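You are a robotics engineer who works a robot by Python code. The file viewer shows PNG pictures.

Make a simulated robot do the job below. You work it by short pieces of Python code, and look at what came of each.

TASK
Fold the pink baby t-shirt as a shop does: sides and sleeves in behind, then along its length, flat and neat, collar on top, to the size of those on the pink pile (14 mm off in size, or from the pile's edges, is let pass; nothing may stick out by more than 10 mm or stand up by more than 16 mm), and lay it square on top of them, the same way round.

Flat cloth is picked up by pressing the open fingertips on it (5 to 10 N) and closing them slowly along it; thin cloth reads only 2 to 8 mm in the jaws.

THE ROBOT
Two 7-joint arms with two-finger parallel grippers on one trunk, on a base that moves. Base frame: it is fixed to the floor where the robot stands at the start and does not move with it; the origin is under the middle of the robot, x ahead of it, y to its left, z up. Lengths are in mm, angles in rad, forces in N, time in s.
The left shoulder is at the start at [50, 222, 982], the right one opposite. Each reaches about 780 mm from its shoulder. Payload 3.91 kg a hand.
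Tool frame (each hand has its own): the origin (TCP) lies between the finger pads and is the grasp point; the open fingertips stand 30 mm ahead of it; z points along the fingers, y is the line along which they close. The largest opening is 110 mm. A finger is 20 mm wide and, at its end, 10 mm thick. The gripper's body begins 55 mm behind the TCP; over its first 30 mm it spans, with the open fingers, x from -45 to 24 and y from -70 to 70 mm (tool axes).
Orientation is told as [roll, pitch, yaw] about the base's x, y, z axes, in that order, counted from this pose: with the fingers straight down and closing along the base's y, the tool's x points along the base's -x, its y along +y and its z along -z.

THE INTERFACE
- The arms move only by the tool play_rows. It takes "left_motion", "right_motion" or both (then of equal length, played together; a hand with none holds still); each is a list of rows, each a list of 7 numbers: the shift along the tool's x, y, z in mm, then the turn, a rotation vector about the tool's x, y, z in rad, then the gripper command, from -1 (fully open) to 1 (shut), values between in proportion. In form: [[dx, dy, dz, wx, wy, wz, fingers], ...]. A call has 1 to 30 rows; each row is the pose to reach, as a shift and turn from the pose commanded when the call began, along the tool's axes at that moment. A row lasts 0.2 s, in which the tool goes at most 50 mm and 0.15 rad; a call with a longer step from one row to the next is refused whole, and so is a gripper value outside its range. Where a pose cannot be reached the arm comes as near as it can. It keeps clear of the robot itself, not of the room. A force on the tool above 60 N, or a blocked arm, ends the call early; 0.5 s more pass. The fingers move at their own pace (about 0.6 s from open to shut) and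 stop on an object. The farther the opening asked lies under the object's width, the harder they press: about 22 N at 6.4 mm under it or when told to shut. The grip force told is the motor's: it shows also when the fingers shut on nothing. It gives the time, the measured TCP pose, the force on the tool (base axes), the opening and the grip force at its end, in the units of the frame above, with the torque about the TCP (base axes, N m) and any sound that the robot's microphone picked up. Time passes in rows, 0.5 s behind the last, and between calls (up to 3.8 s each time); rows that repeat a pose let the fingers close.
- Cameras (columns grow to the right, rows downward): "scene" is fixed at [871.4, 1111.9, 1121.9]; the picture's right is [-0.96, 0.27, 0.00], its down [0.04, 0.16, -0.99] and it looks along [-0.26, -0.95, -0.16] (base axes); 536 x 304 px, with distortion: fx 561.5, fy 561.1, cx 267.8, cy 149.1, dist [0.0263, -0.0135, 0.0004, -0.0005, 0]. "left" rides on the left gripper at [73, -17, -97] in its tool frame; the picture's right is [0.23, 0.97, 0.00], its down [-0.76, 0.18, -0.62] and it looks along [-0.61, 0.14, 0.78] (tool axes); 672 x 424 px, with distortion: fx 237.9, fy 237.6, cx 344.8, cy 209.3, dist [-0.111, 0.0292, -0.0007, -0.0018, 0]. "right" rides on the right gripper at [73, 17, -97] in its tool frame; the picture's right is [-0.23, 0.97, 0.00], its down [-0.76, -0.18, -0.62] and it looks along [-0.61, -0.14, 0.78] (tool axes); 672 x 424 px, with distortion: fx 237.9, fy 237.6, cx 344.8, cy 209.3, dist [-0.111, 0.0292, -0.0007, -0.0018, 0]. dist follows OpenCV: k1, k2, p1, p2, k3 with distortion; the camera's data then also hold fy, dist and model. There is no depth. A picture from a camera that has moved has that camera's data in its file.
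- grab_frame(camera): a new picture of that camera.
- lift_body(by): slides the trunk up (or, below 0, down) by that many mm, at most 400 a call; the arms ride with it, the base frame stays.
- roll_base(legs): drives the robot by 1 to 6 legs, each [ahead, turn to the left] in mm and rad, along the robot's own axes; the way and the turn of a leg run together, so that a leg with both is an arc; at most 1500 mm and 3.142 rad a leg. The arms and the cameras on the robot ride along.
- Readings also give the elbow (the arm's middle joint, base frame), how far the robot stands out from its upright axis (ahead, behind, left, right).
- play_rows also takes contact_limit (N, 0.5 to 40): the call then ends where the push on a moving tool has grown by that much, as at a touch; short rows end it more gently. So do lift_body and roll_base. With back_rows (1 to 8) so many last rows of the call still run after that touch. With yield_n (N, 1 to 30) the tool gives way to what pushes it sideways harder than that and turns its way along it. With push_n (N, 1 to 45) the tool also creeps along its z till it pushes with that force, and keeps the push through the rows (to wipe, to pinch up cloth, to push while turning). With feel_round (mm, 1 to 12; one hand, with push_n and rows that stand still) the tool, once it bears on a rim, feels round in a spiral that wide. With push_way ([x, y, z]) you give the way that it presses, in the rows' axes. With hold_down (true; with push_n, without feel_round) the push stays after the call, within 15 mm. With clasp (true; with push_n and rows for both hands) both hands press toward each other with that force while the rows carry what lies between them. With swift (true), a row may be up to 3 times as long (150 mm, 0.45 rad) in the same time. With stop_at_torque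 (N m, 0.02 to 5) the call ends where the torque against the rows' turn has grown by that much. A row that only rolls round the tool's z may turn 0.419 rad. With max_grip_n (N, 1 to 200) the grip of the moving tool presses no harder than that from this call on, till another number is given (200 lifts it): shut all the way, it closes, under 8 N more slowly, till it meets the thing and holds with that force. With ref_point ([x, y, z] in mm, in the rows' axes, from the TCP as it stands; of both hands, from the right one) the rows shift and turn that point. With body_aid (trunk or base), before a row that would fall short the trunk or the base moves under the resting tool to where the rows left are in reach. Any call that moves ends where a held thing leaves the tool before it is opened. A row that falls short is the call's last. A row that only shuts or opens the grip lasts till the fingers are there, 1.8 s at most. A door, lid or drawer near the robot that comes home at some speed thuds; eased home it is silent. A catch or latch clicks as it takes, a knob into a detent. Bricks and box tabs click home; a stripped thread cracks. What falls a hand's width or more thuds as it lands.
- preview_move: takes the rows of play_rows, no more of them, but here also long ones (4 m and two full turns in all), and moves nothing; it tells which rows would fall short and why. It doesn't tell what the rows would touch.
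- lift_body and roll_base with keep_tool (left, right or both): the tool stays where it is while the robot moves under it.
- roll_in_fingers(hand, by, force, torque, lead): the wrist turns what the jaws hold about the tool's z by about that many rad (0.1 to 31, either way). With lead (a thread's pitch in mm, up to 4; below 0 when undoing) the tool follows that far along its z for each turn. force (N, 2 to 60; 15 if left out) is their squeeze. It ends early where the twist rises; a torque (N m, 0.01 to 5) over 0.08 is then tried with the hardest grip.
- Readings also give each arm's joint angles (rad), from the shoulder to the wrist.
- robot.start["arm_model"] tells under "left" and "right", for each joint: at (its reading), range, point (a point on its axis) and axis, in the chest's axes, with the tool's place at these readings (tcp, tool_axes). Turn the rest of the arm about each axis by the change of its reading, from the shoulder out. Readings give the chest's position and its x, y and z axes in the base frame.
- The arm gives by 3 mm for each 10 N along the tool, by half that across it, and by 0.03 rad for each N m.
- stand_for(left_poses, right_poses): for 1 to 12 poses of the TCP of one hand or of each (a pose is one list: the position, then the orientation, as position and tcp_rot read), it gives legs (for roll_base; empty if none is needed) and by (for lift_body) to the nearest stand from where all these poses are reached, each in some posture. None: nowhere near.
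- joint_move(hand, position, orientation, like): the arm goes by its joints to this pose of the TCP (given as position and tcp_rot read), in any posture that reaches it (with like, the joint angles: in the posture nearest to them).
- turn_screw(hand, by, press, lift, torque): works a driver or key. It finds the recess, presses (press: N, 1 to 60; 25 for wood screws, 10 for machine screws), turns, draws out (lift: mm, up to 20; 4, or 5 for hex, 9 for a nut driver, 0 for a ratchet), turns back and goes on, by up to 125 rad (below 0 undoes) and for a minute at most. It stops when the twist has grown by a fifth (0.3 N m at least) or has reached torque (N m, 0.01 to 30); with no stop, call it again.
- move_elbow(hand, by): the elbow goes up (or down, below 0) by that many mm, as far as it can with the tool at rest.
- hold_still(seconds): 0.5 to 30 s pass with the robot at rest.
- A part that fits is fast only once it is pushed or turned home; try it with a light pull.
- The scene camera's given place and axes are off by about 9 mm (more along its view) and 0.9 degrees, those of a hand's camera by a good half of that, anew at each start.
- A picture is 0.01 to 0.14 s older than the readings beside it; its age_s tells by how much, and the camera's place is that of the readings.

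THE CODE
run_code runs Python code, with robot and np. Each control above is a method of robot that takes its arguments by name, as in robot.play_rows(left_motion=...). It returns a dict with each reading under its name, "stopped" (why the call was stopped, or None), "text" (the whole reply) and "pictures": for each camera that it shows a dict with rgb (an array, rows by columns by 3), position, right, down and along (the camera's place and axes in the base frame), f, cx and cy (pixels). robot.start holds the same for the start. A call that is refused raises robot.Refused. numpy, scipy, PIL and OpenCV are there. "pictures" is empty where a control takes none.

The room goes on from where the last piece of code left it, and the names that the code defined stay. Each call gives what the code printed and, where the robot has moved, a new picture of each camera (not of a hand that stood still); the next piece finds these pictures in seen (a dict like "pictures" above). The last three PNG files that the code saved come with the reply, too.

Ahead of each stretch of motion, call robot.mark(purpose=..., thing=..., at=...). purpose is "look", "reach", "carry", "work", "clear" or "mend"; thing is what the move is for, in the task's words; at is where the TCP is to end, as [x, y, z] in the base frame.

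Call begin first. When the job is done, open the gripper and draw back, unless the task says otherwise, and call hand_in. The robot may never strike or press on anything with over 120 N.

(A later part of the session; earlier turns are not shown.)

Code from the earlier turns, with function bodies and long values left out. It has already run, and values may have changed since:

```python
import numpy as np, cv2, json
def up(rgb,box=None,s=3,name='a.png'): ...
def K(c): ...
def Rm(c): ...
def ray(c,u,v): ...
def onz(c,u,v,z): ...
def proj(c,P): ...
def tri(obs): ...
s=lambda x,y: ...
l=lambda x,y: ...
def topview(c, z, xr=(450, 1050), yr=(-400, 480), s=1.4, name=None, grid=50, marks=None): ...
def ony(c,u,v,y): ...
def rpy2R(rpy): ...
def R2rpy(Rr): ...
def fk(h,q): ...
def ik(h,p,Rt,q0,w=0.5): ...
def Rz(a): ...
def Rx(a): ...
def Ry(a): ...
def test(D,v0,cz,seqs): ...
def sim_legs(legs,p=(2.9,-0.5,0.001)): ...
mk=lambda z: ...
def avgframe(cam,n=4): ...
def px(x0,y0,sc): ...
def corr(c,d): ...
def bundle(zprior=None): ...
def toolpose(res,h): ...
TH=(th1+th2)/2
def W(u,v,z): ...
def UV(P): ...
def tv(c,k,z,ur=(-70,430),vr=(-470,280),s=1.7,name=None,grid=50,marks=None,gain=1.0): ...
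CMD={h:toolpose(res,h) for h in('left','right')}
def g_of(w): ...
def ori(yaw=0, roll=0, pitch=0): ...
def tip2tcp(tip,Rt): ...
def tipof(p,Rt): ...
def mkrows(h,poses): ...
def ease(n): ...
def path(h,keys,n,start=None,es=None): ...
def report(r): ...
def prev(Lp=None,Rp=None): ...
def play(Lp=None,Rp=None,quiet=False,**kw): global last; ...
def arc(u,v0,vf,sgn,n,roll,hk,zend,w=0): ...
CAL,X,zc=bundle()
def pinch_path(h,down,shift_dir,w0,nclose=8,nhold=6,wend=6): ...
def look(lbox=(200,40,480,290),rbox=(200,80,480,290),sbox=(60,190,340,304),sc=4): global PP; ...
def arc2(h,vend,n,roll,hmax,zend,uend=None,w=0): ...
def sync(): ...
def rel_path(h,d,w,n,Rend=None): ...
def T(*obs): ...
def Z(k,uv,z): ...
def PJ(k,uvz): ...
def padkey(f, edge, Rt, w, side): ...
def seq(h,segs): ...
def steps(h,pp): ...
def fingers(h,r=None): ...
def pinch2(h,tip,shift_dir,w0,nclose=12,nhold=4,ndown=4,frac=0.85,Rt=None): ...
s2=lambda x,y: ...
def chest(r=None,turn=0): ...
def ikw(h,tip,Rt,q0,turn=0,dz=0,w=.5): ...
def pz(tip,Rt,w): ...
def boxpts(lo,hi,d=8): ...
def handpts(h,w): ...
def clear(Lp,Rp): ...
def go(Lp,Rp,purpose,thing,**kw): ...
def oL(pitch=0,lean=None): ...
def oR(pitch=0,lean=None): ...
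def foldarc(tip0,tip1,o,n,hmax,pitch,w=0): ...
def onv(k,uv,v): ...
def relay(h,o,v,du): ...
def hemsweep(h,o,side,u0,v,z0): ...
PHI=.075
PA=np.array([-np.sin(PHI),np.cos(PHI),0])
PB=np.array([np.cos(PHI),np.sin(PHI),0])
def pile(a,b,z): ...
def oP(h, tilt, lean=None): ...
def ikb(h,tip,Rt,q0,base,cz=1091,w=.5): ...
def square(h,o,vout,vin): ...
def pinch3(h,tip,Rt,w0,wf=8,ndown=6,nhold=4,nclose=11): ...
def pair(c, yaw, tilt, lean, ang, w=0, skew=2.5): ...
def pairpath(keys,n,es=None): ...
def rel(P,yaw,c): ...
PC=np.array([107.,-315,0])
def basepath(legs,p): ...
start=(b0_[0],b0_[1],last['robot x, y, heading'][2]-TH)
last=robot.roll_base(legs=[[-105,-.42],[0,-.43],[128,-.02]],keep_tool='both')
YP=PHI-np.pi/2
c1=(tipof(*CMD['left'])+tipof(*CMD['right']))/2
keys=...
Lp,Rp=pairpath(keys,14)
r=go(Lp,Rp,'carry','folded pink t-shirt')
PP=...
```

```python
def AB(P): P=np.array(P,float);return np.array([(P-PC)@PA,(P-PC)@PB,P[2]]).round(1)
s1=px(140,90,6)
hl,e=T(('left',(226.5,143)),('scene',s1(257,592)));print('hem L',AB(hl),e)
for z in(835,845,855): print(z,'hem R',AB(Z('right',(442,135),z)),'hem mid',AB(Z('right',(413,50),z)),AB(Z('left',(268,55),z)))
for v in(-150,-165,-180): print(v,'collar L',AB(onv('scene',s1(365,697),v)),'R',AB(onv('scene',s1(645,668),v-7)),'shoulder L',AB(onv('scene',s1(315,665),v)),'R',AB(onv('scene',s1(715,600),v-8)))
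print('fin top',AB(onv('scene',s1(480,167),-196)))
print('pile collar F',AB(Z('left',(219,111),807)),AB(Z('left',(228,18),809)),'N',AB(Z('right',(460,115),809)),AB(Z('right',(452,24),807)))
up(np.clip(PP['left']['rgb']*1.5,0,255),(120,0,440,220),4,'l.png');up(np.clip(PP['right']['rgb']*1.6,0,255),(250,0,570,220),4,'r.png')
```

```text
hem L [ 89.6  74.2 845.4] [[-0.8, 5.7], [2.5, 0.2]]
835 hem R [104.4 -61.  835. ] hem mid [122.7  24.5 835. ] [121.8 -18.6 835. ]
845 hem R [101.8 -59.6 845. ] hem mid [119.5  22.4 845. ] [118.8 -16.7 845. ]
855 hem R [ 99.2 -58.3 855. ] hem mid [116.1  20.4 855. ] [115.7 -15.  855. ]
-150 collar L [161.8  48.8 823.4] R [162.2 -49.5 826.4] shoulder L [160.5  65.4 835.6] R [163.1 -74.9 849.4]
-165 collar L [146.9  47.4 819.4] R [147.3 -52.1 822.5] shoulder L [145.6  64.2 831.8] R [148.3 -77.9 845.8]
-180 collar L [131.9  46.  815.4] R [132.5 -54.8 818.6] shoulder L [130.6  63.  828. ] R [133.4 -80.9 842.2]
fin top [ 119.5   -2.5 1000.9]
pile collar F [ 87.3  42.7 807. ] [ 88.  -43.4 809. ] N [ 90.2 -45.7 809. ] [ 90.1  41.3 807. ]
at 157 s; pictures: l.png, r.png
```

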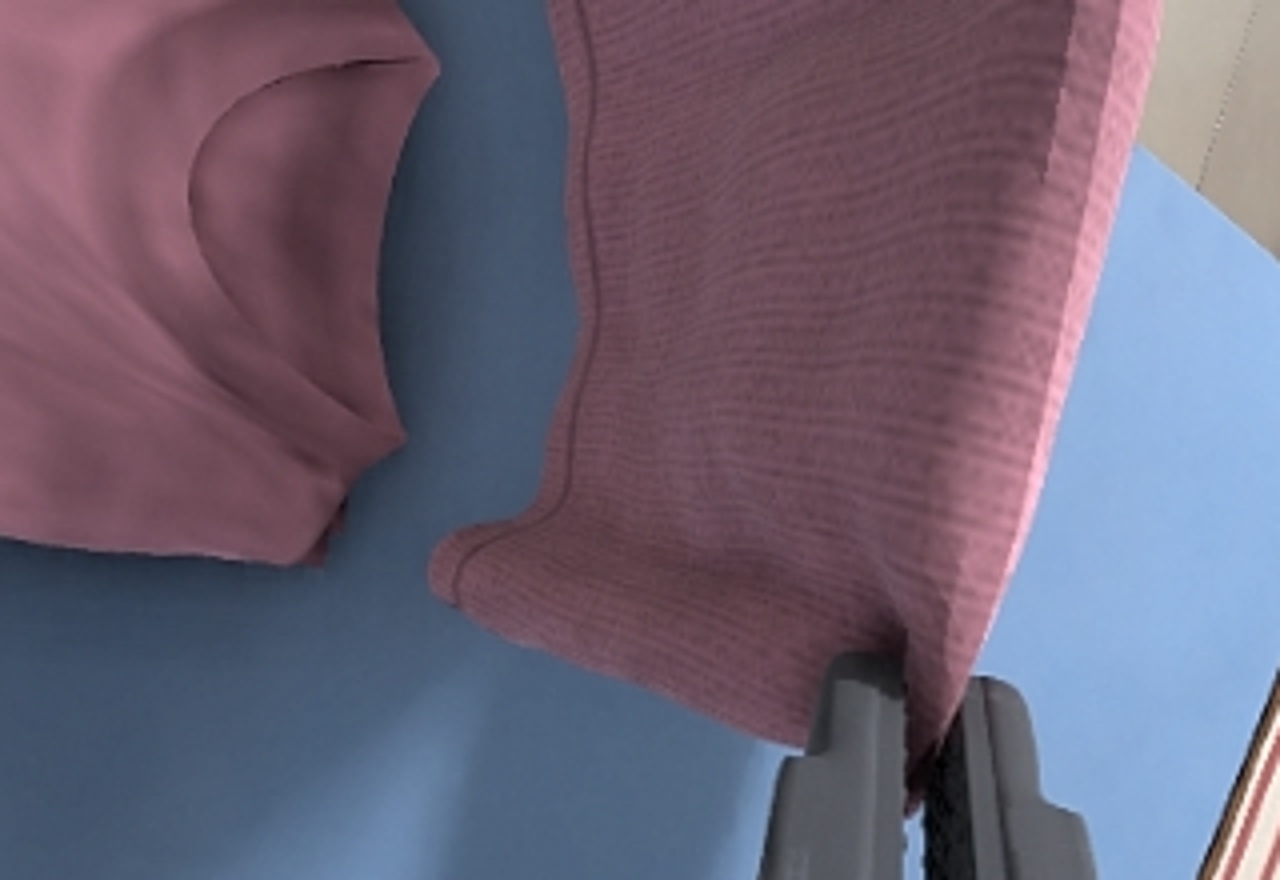

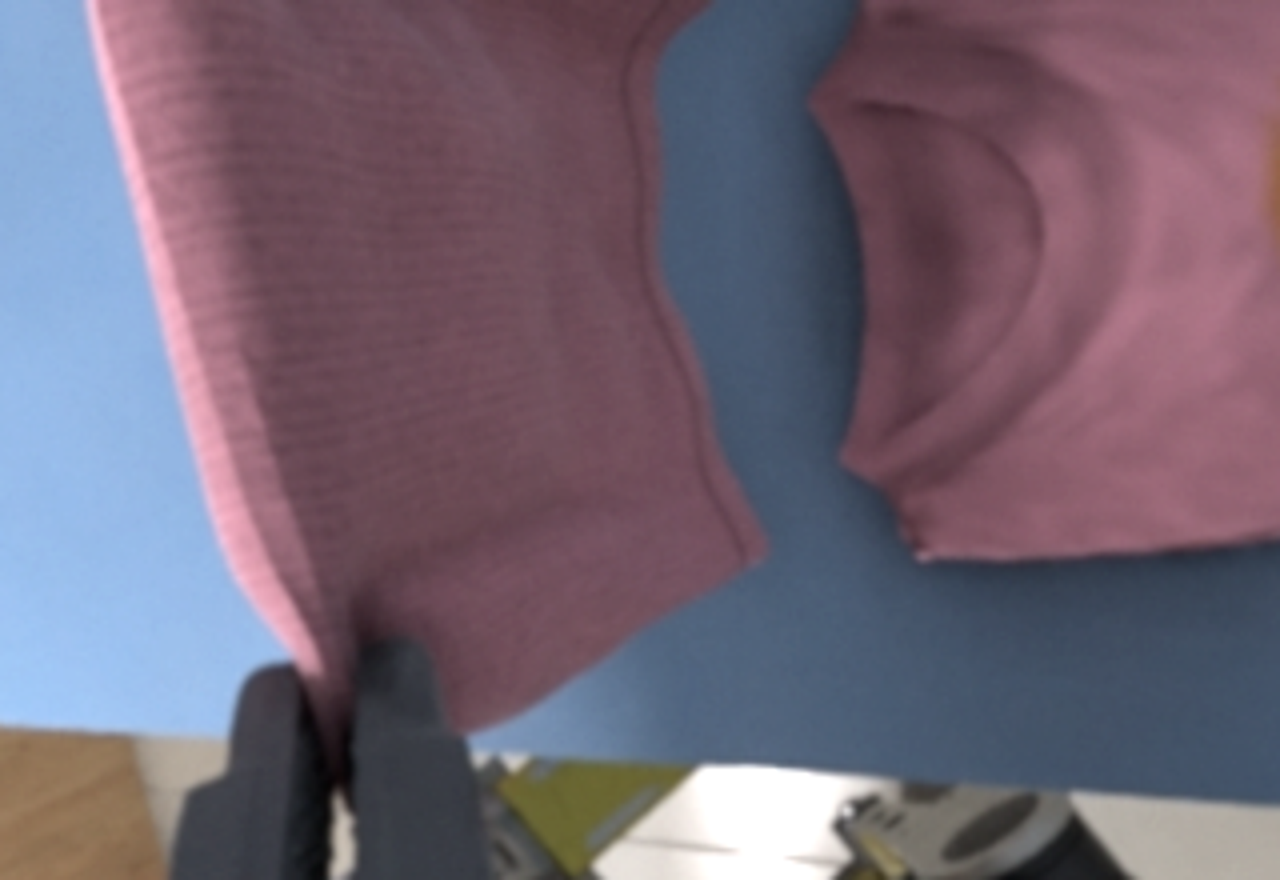

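```python
way=[(130,985,.56,1.85),(142,952,.56,1.85),(127,931,.56,1.9),(85,928,.56,2.0),(35,920,.56,2.2),(0,897,.56,2.45),(-32,864,.54,2.7),(-53,841,.52,2.95),(-64,832,.5,3.1)]
d=np.r_[0,np.cumsum(np.linalg.norm(np.diff(np.array(way)[:,:2],axis=0),axis=1))];d/=d[-1]
keys=[(f,pile(a_,0,z),YP,tl,.31,an) for f,(a_,z,tl,an) in zip(d,way)]
t=np.arange(1,31)/30;es=.5*t+.5*ease(30)
Lp,Rp=pairpath(keys,30,es)
print(steps('left',Lp),steps('right',Rp))
r=go(Lp,Rp,'carry','folded pink t-shirt onto the pink pile')
def pv(c,k,z,name,marks=None,gain=1.6,ar=(-125,125),br=(-110,110),s=4.5,grid=25):
    # pile frame: up = b, left = a
    c=corr(c,CAL[k]);A=Rz(-(TH+PHI));c['position']=Rz(-PHI)@(UV(c['position'])-PC)
    for a in('right','down','along'): c[a]=A@c[a]
    c['rgb']=np.clip(c['rgb'].astype(float)*gain,0,255)
    return topview(c,z,br,ar,s,name,grid,marks)
if r:
    PP={k:avgframe(k,6) for k in ['scene','left','right']}
    up(np.clip(PP['scene']['rgb']*1.7,0,255),(160,155,280,225),10,'s.png')
    pv(PP['left'],'left',825,'l.png',gain=1.5);pv(PP['right'],'right',825,'r.png')
```

```text
(np.float64(12.3), np.float64(0.009)) (np.float64(12.2), np.float64(0.009))
hands gap 15 (row 12), max u 295, min z 822
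t 163.4 stopped None
left tip [ 170.1 -376.9  832.8] rpy [0.518 0.269 0.228] F [-2.5, 0.3, 1.7] M [0.04, -0.15, -0.08] w 6.2 grip 14.2 q [ 1.59  0.18 -2.01  0.73 -0.97  1.82 -1.61] elbow [ 171. -202. 1088.]
right tip [  53.4 -380.5  832.6] rpy [-0.52   0.269  3.064] F [1.5, 1.4, 1.8] M [-0.06, 0.17, 0.09] w 6.7 grip 17.8 q [ 1.65  0.35 -1.92  1.58 -0.98  0.86  0.07] elbow [-271. -553. 1107.]
chest [332.6, 87.3, 1090.9] ["left joints allow a turn about the tool's z of: [1.396, -4.712]", "right joints allow a turn about the tool's z of: [3.665, -3.142]"]
at 164 s; pictures: scene, right, left, s.png, l.png, r.png
```

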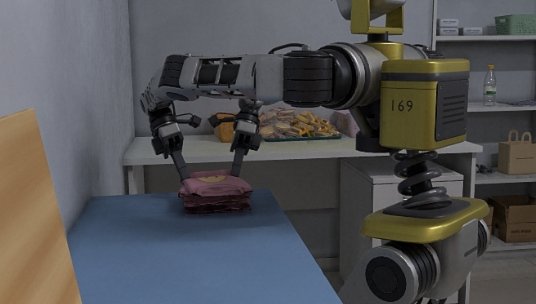

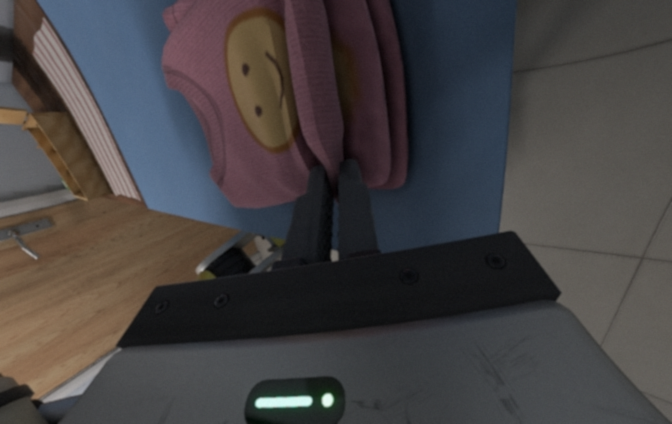

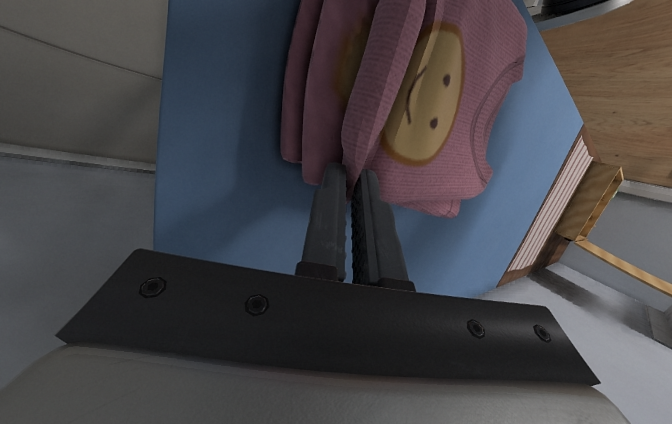

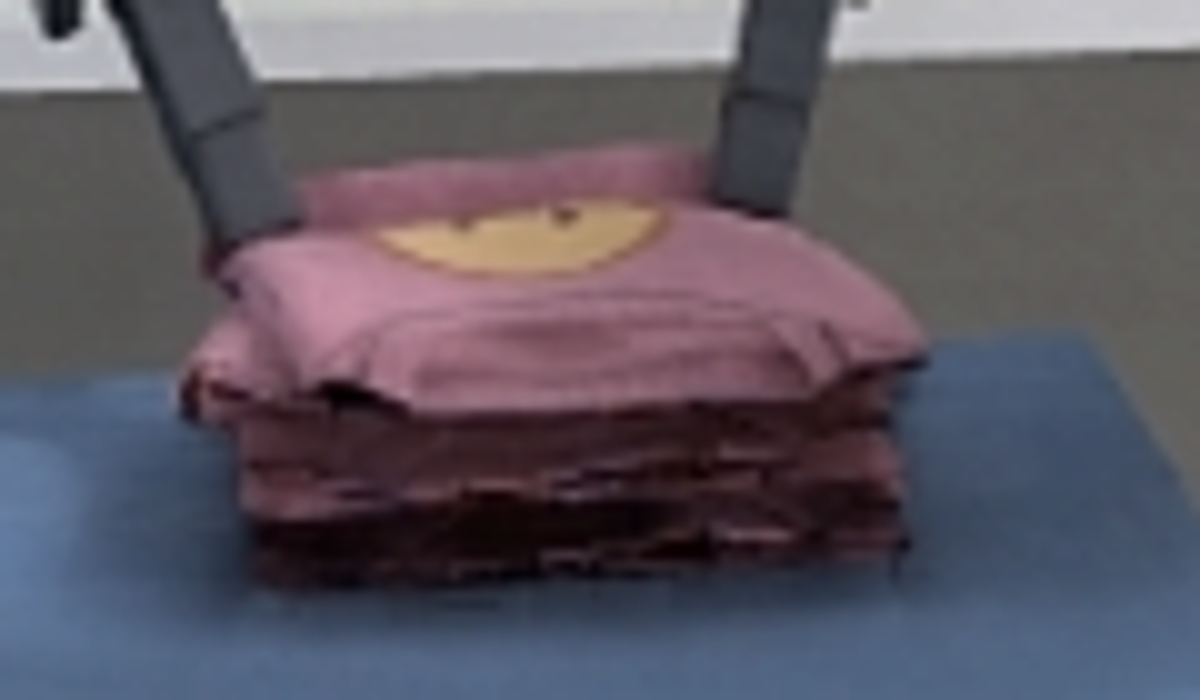

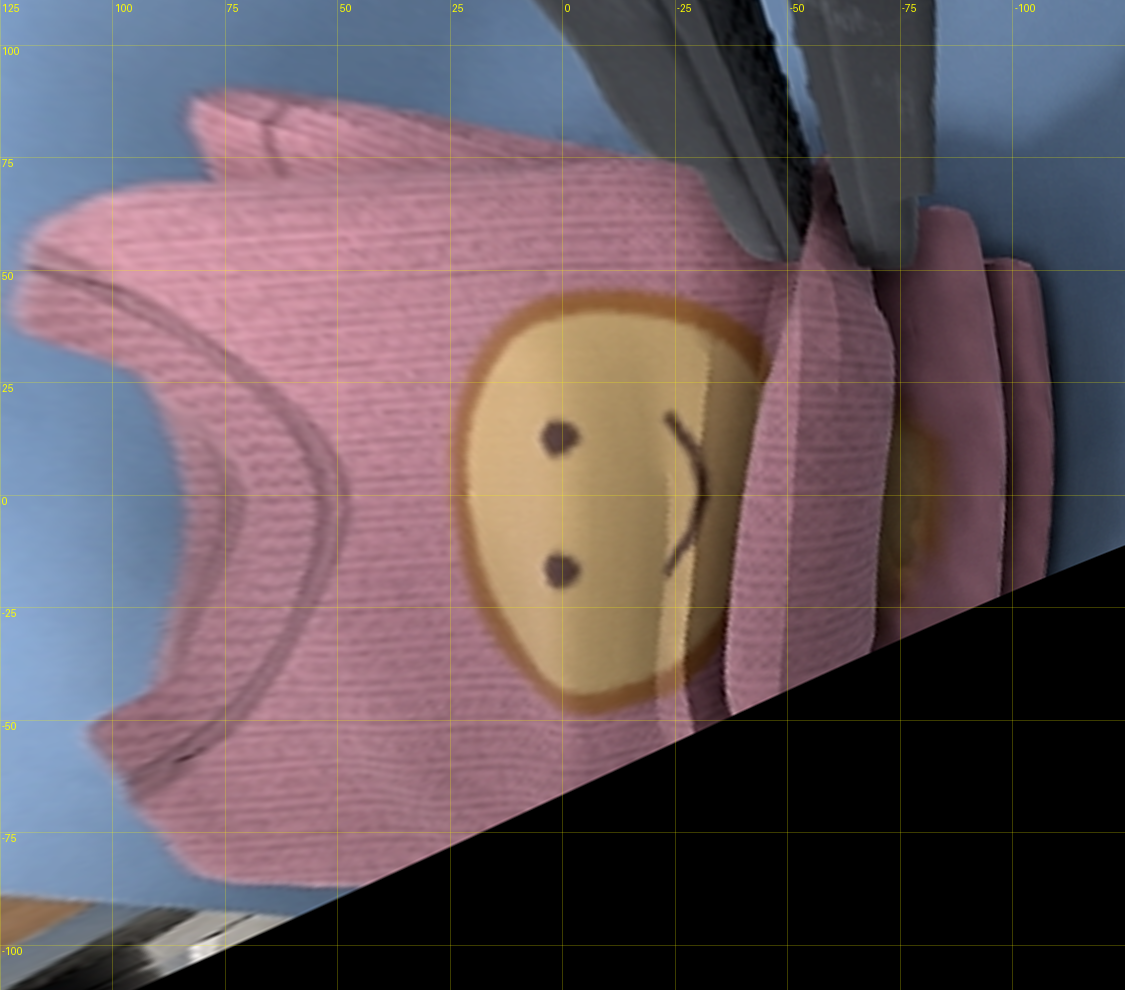

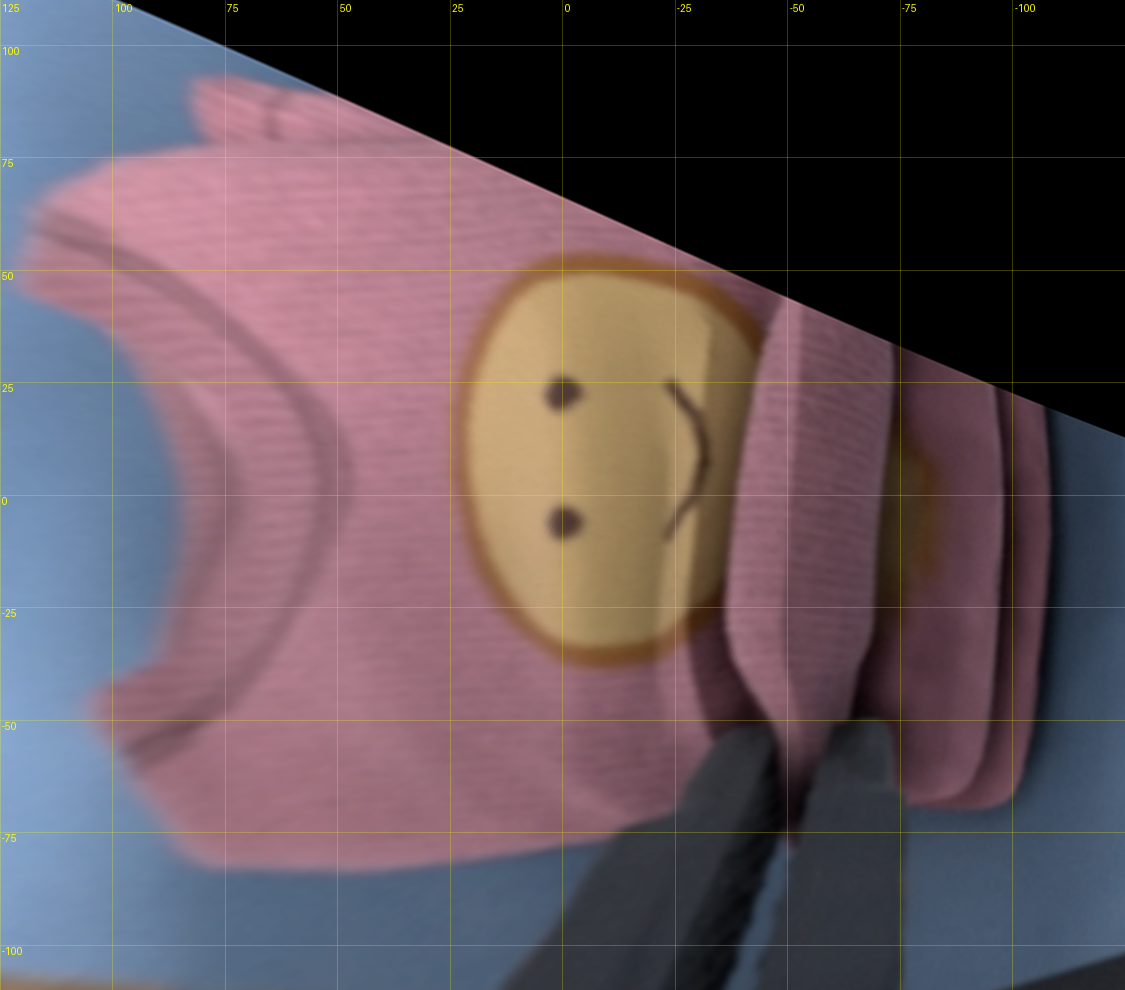

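```python
def pcam(k,c=None):
    c=corr(PP[k] if c is None else c,CAL[k]);A=Rz(-(TH+PHI));c['position']=Rz(-PHI)@(UV(c['position'])-PC)
    for a in('right','down','along'): c[a]=A@c[a]
    return c
def pvpt(x,y,z,ar=(-125,125),br=(-110,110),s=4.5): return np.array([br[1]-y/s,ar[1]-x/s,z])
def st2(pl_,pr_,z,**kw):
    cl,cr=pcam('left'),pcam('right')
    P,e=tri([(cl,*proj(cl,pvpt(*pl_,z,**kw))[0]),(cr,*proj(cr,pvpt(*pr_,z,**kw))[0])]);return np.array([P[1],P[0],P[2]]),e
print(pcam('left')['position'].round(0),pcam('right')['position'].round(0))
for n,a_,b_ in[('eyeF',(560,437),(563,394)),('eyeN',(562,571),(565,523)),('colF',(14,325),(20,285)),('colN',(88,735),(84,705)),('hem corner',(190,105),(190,88)),('hem seam',(283,95),(280,90)),('shoulderN',(200,875),(200,865)),('mouth F',(668,415),(669,383)),('neck',(330,495),(330,480))]:
    print(n,*st2(a_,b_,825))
s1=px(160,155,10)
def ona(uv,a_):
    c=pcam('scene');d=ray(c,*uv);o=c['position'];P=o+d*(a_-o[1])/d[1];return np.array([P[1],P[0],P[2]]).round(1)
print('scene: hem corner',ona(s1(182,395),78),'shoulder F',ona(s1(290,395),80),'shoulder N',ona(s1(928,355),72),'pile F',ona(s1(240,480),75),'pile N',ona(s1(905,480),75),'pile2 F',ona(s1(255,570),75),ona(s1(905,545),75),'col',ona(s1(405,410),95),ona(s1(820,395),92),'top',ona(s1(540,205),-5),'fin',ona(s1(600,148),-68))
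```

```text
[  27. -146.  941.] [ -28. -147.  947.]
eyeF [-21.5  15.1 842.7] [[0.2, 0.1], [0.2, -0.0]]
eyeN [-23.6  -9.6 844. ] [[0.2, 0.1], [0.2, -0.0]]
colF [ 83.4  36.3 841.8] [[0.1, 0.0], [0.2, -0.0]]
colN [ 78.9 -44.7 837.8] [[0.5, 0.1], [0.5, -0.1]]
hem corner [ 67.9  82.8 832.7] [[0.2, 0.1], [0.2, 0.0]]
hem seam [ 59.2  88.  826.9] [[0.2, 0.1], [0.3, 0.0]]
shoulderN [ 72.1 -80.2 829.5] [[0.1, 0.0], [0.1, -0.0]]
mouth F [-37.6  18.9 838.7] [[0.2, 0.1], [0.2, -0.0]]
neck [ 40.5   1.6 831.7] [[0.2, 0.1], [0.2, -0.0]]
scene: hem corner [ 78.   89.5 831.3] shoulder F [ 80.   66.2 830.1] shoulder N [ 72.  -78.5 827.2] pile F [ 75.   77.5 810.4] pile N [ 75.  -72.  799.1] pile2 F [ 75.   75.  789.6] [ 75.  -71.6 783.9] col [ 95.   42.5 828.6] [ 92.  -50.  824.6] top [ -5.   -0.5 851.3] fin [-68.  -23.5 851.6]
at 164 s; pictures: none, as the robot has not moved
```

```python
from scipy.ndimage import uniform_filter, gaussian_filter, median_filter
def warp(c,z,A,B):
    P=np.stack([B.ravel(),A.ravel(),np.full(A.size,z)],1);uv=proj(c,P)
    g=c['g'];return cv2.remap(g,uv[:,0].reshape(A.shape).astype(np.float32),uv[:,1].reshape(A.shape).astype(np.float32),cv2.INTER_LINEAR,borderValue=float('nan'))
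def heightmap(cl,cr,zs=np.arange(800,862,1.),ar=(-110,110),br=(-100,100),win=13,blur=1.1):
    B,A=np.meshgrid(np.arange(br[1],br[0],-1.),np.arange(ar[1],ar[0],-1.),indexing='ij')
    for c,bl in((cl,blur),(cr,.4)):
        g=np.log(c['rgb'].astype(np.float32).mean(2)+8);g=gaussian_filter(g,bl);c['g']=(g-gaussian_filter(g,5)).astype(np.float32)
    S_=[]
    for z in zs:
        a,b=warp(cl,z,A,B),warp(cr,z,A,B);m=np.isfinite(a+b);a=np.where(m,a,0);b=np.where(m,b,0);u=lambda x:uniform_filter(x,win)
        S_.append(np.where(m,(u(a*b)-u(a)*u(b))/np.sqrt(np.maximum((u(a*a)-u(a)**2)*(u(b*b)-u(b)**2),1e-14)),0))
    S_=np.array(S_);S_=gaussian_filter(S_,(0,2,2));return A,B,zs[S_.argmax(0)],S_.max(0)
PP={k:avgframe(k,16) for k in ['scene','left','right']}
A_,B_,Hh,Q=heightmap(pcam('left'),pcam('right'))
def showh(A_,B_,Hh,Q,step=10,q=.55):
    print('  b\\a',' '.join('%4d'%a for a in A_[0,::step]))
    for i in range(0,len(Hh),step): print('%5d'%B_[i,0],' '.join(('%4d'%(Hh[i,j]-800) if Q[i,j]>q else '   .') for j in range(0,Hh.shape[1],step)))
showh(A_,B_,Hh,Q)
up(np.clip(PP['left']['rgb']*1.6,0,255),(260,0,560,240),4.2,'l.png');up(np.clip(PP['scene']['rgb']*1.9,0,255),(165,160,270,220),12,'s.png')
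```

```text
b\a  110  100   90   80   70   60   50   40   30   20   10    0  -10  -20  -30  -40  -50  -60  -70  -80  -90 -100
  100   32   38   25    1    2    .    .    .    .    .    .    .    .    .    .    .    .    .    .    .    .    .
   90   37   40   27   31   34   30    .    .    .    .    .    .    .    .    .    .    .    .    .    .    .    .
   80   27   40   44   32   36   35   33   32    .    .    .    .    .    .    .    .    .    .    .    .    .    .
   70   32   35   36   38   39   39   39   36   36   36    6    .    .    .    .    .    .    .    .    .    .    .
   60   37   37   38   39   40   41   41   61    .   40   41   41    .    .    .    .    .    .    .    .    .    .
   50   39   40   45   41   41   40   61   43   43   42   41   41   41   41    .    .    .    .    .    .    .    .
   40   39   42   46   49   41   40   40   40   41   40   40   40   42   42   40   38   28    .    .    .    .    .
   30   39   41   45   49   61   58   38   38   38   38   39   40   42   43   41   38   19    2   21    0    0    .
   20   39   42   33   50   53   58   36   37   37   30   37   41   43   43   43   39   40   44   47    0    0    0
   10   23   25   30   36   41   46   31   36   36   28   33   39   44   44   44   39   40   45   53   41    0    0
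    0   19   18   29   34   27   30   29   36   36   29   33   38   43   44   44   41   43   46   29   40    0   18
  -10   21   24   29   34   27   32   36   36   38   43   36   37   41   44   44   42   43   10   29   45   15    7
  -20   21   26   31   36   29   34   40   37   39   39   38   37   40   42   44   42    0   12   30   44   12    0
  -30   24   28   32   36   30   36   37   38   39   40   40   39   40   42   43   41   42   43   15    2    0    .
  -40   26   30   35   36   37   37   38   38   39   39   40   40   41   43   42   40    .    .    .    .    .    .
  -50   28   32   32   36   38   38   37   37   37   35   40   40   40   41   33    .    .    .    .    .    .    .
  -60   28   32   35   35   36   35   36   37   37   36   38   39    .    .    .    .    .    .    .    .    .    .
  -70   50    .   31   31   31   33   34    0   35   36    .    .    .    .    .    .    .    .    .    .    .    .
  -80   40   25    .    .   29   31   31   32    .    .    .    .    .    .    .    .    .    .    .    .    .    .
  -90   30   31    .    .    .    .    .    .    .    .    .    .    .    .    .    .    .    .    .    .    .    .
at 164 s; pictures: l.png, s.png
```

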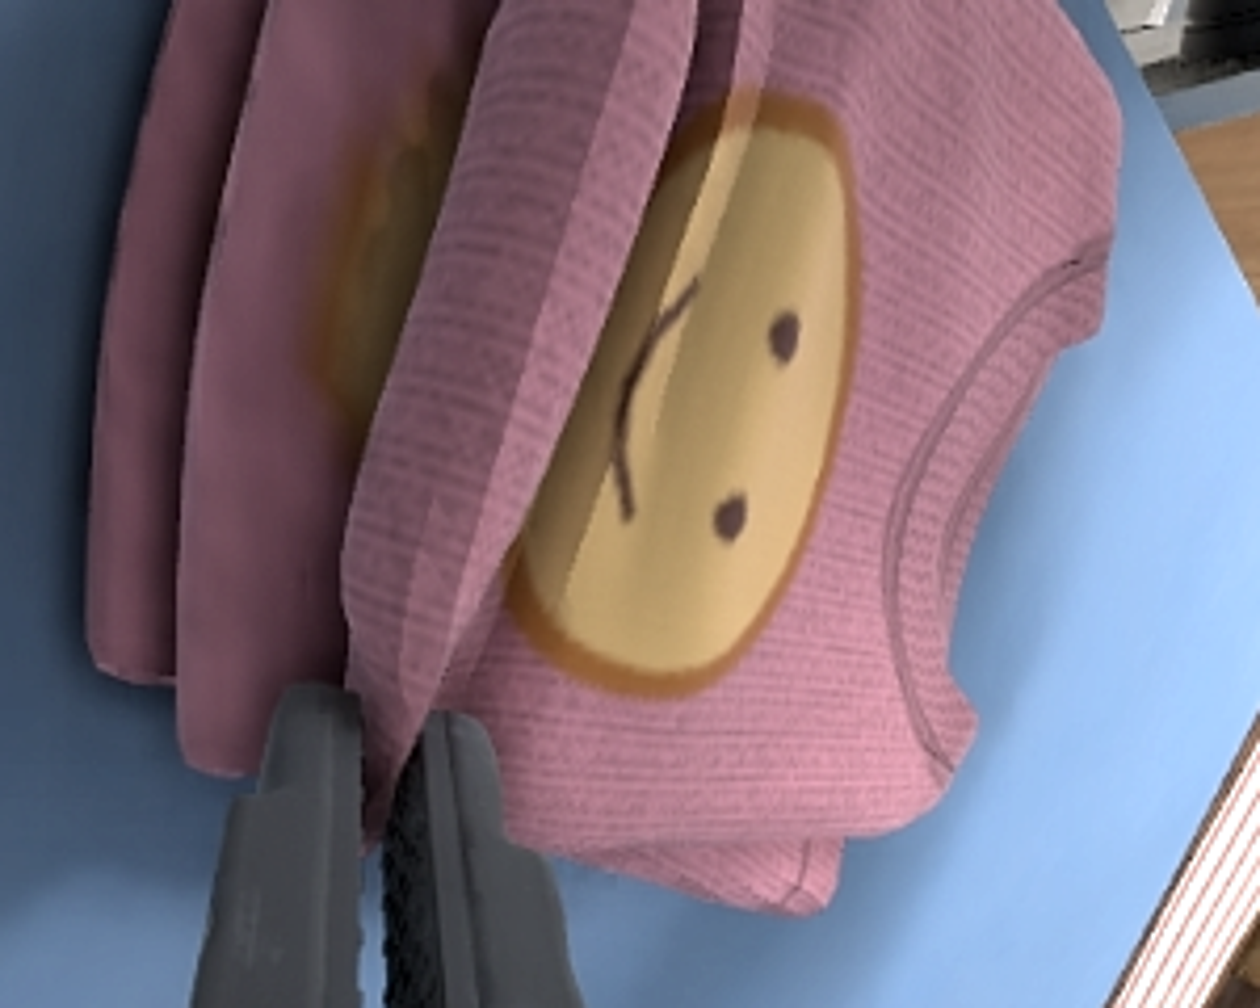

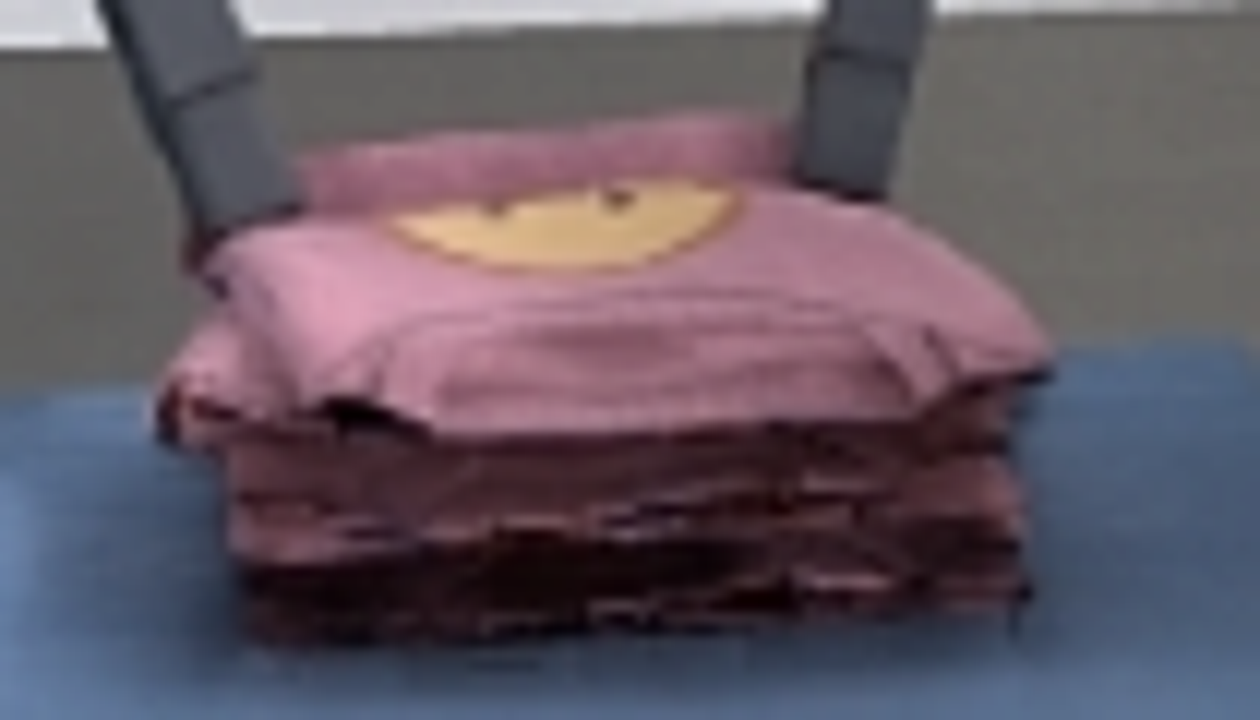

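```python
P6=dict(PP)
c1=(tipof(*CMD['left'])+tipof(*CMD['right']))/2
keys=[(0,c1,YP,.5,.31,3.1),(1,pile(-69.5,-.5,831),YP-.08,.5,.31,3.1)]
Lp,Rp=pairpath(keys,7)
r=go(Lp,Rp,'carry','folded pink t-shirt, square on the pink pile')
def snap(n=8,z=832):
    global PP
    PP={k:avgframe(k,n) for k in ['scene','left','right']}
    up(np.clip(PP['scene']['rgb']*1.9,0,255),(165,160,270,220),12,'s.png')
    pv(PP['left'],'left',z,'l.png',gain=1.5);pv(PP['right'],'right',z,'r.png')
if r:
    snap()
    for h in CMD: print(h,AB(tipof(*toolpose(last,h))))
```

```text
hands gap 15 (row 4), max u 294, min z 821
t 165.4 stopped None
left tip [ 170.1 -385.8  831.7] rpy [0.527 0.272 0.153] F [-1.6, 1.5, 1.8] M [0.21, -0.02, 0.01] w 6.4 grip 14.3 q [ 1.56  0.09 -2.02  0.59 -1.    1.87 -1.73] elbow [ 152. -220. 1079.]
right tip [  52.6 -381.6  831.5] rpy [-0.523  0.269  2.984] F [0.7, 2.8, 2.0] M [-0.05, 0.02, -0.19] w 6.7 grip 18.4 q [ 1.67  0.37 -1.95  1.62 -1.01  0.79  0.17] elbow [-277. -555. 1112.]
chest [332.6, 87.4, 1090.8] ["left joints allow a turn about the tool's z of: [1.222, -4.712]", "right joints allow a turn about the tool's z of: [3.491, -3.316]"]
left [-75.4  57.7 831.7]
right [-62.3 -59.3 831.5]
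at 166 s; pictures: scene, right, left, s.png, l.png, r.png
```

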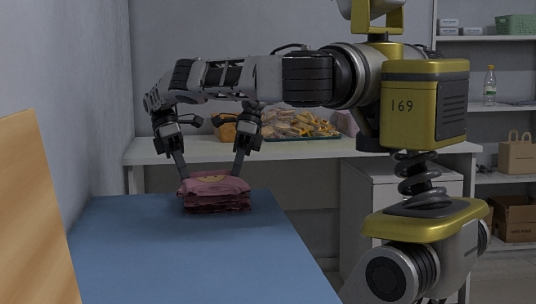

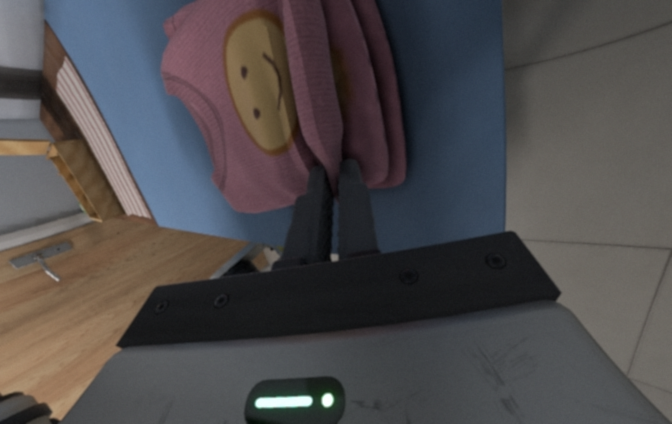

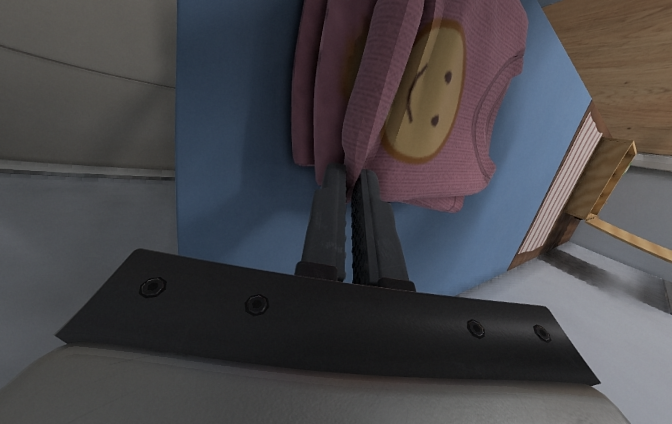

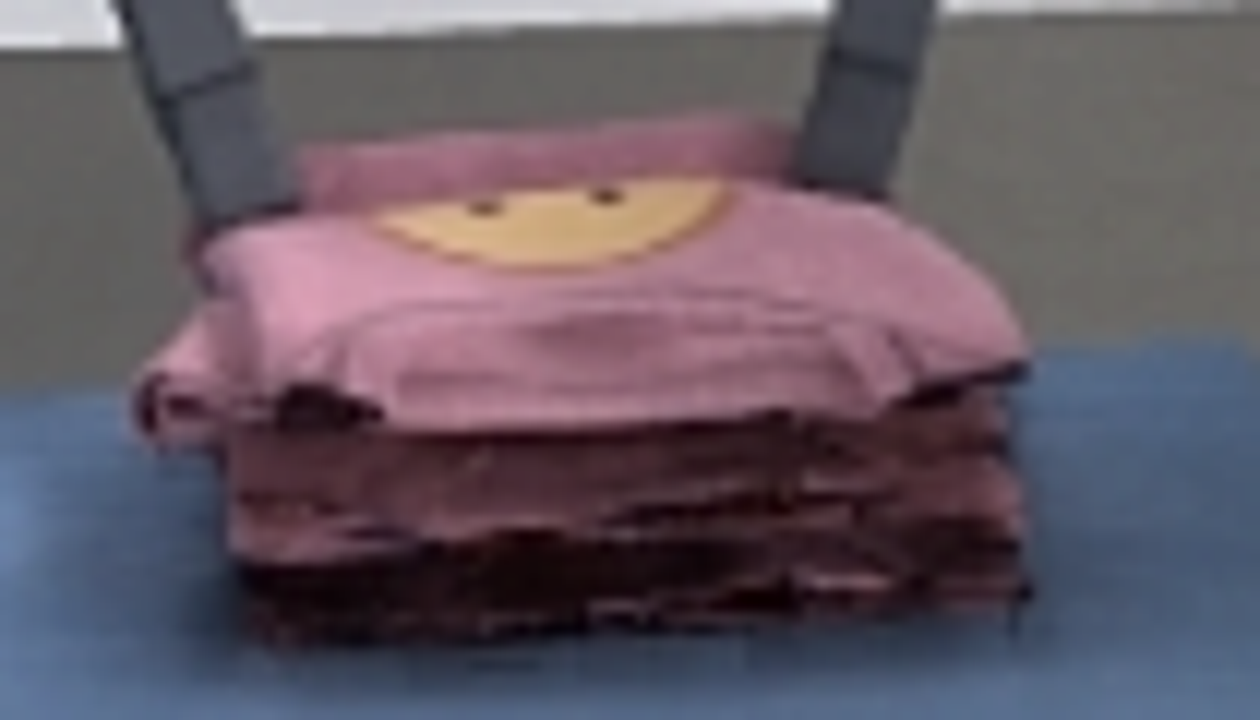

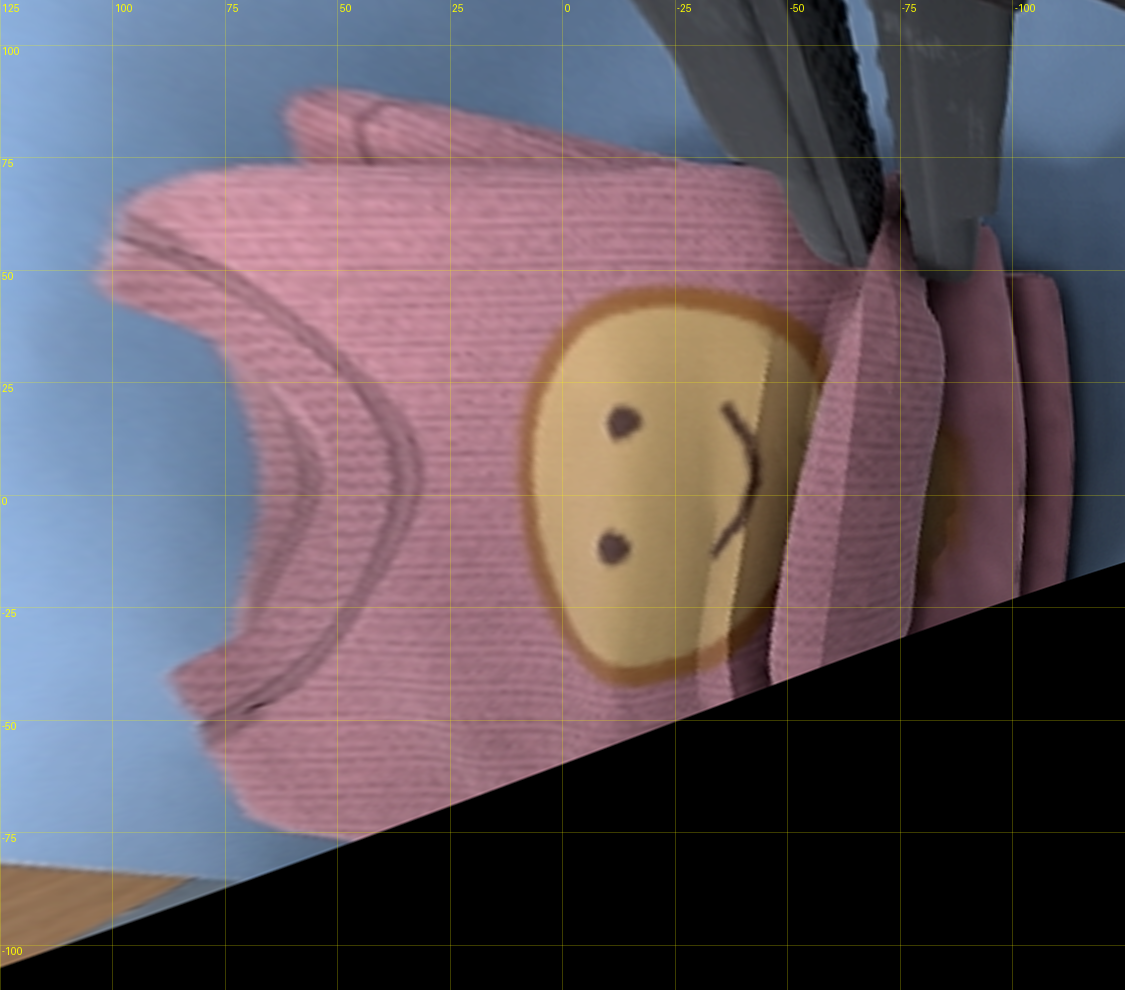

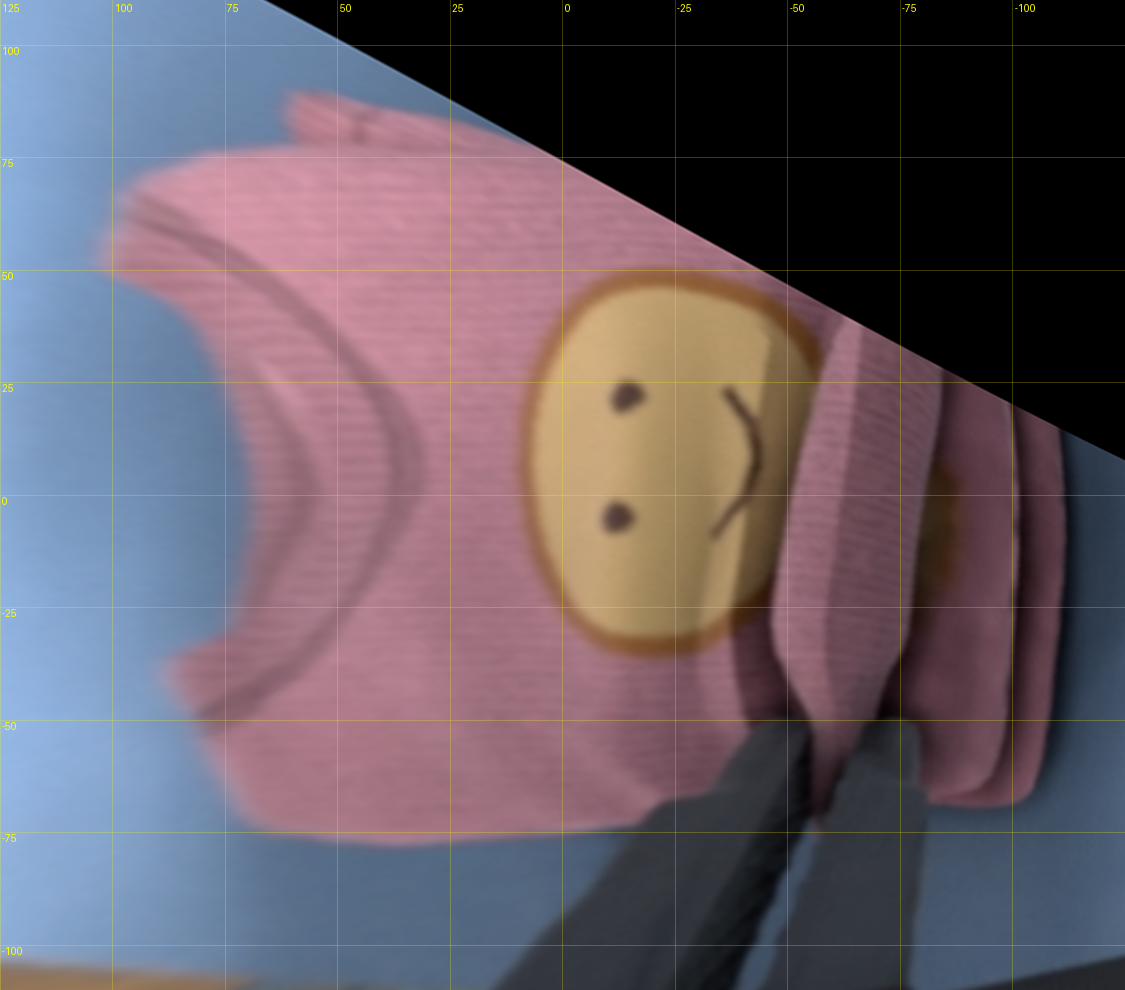

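```python
import inspect
snap(4,825)
```

```text
at 166 s; pictures: s.png, l.png, r.png
```

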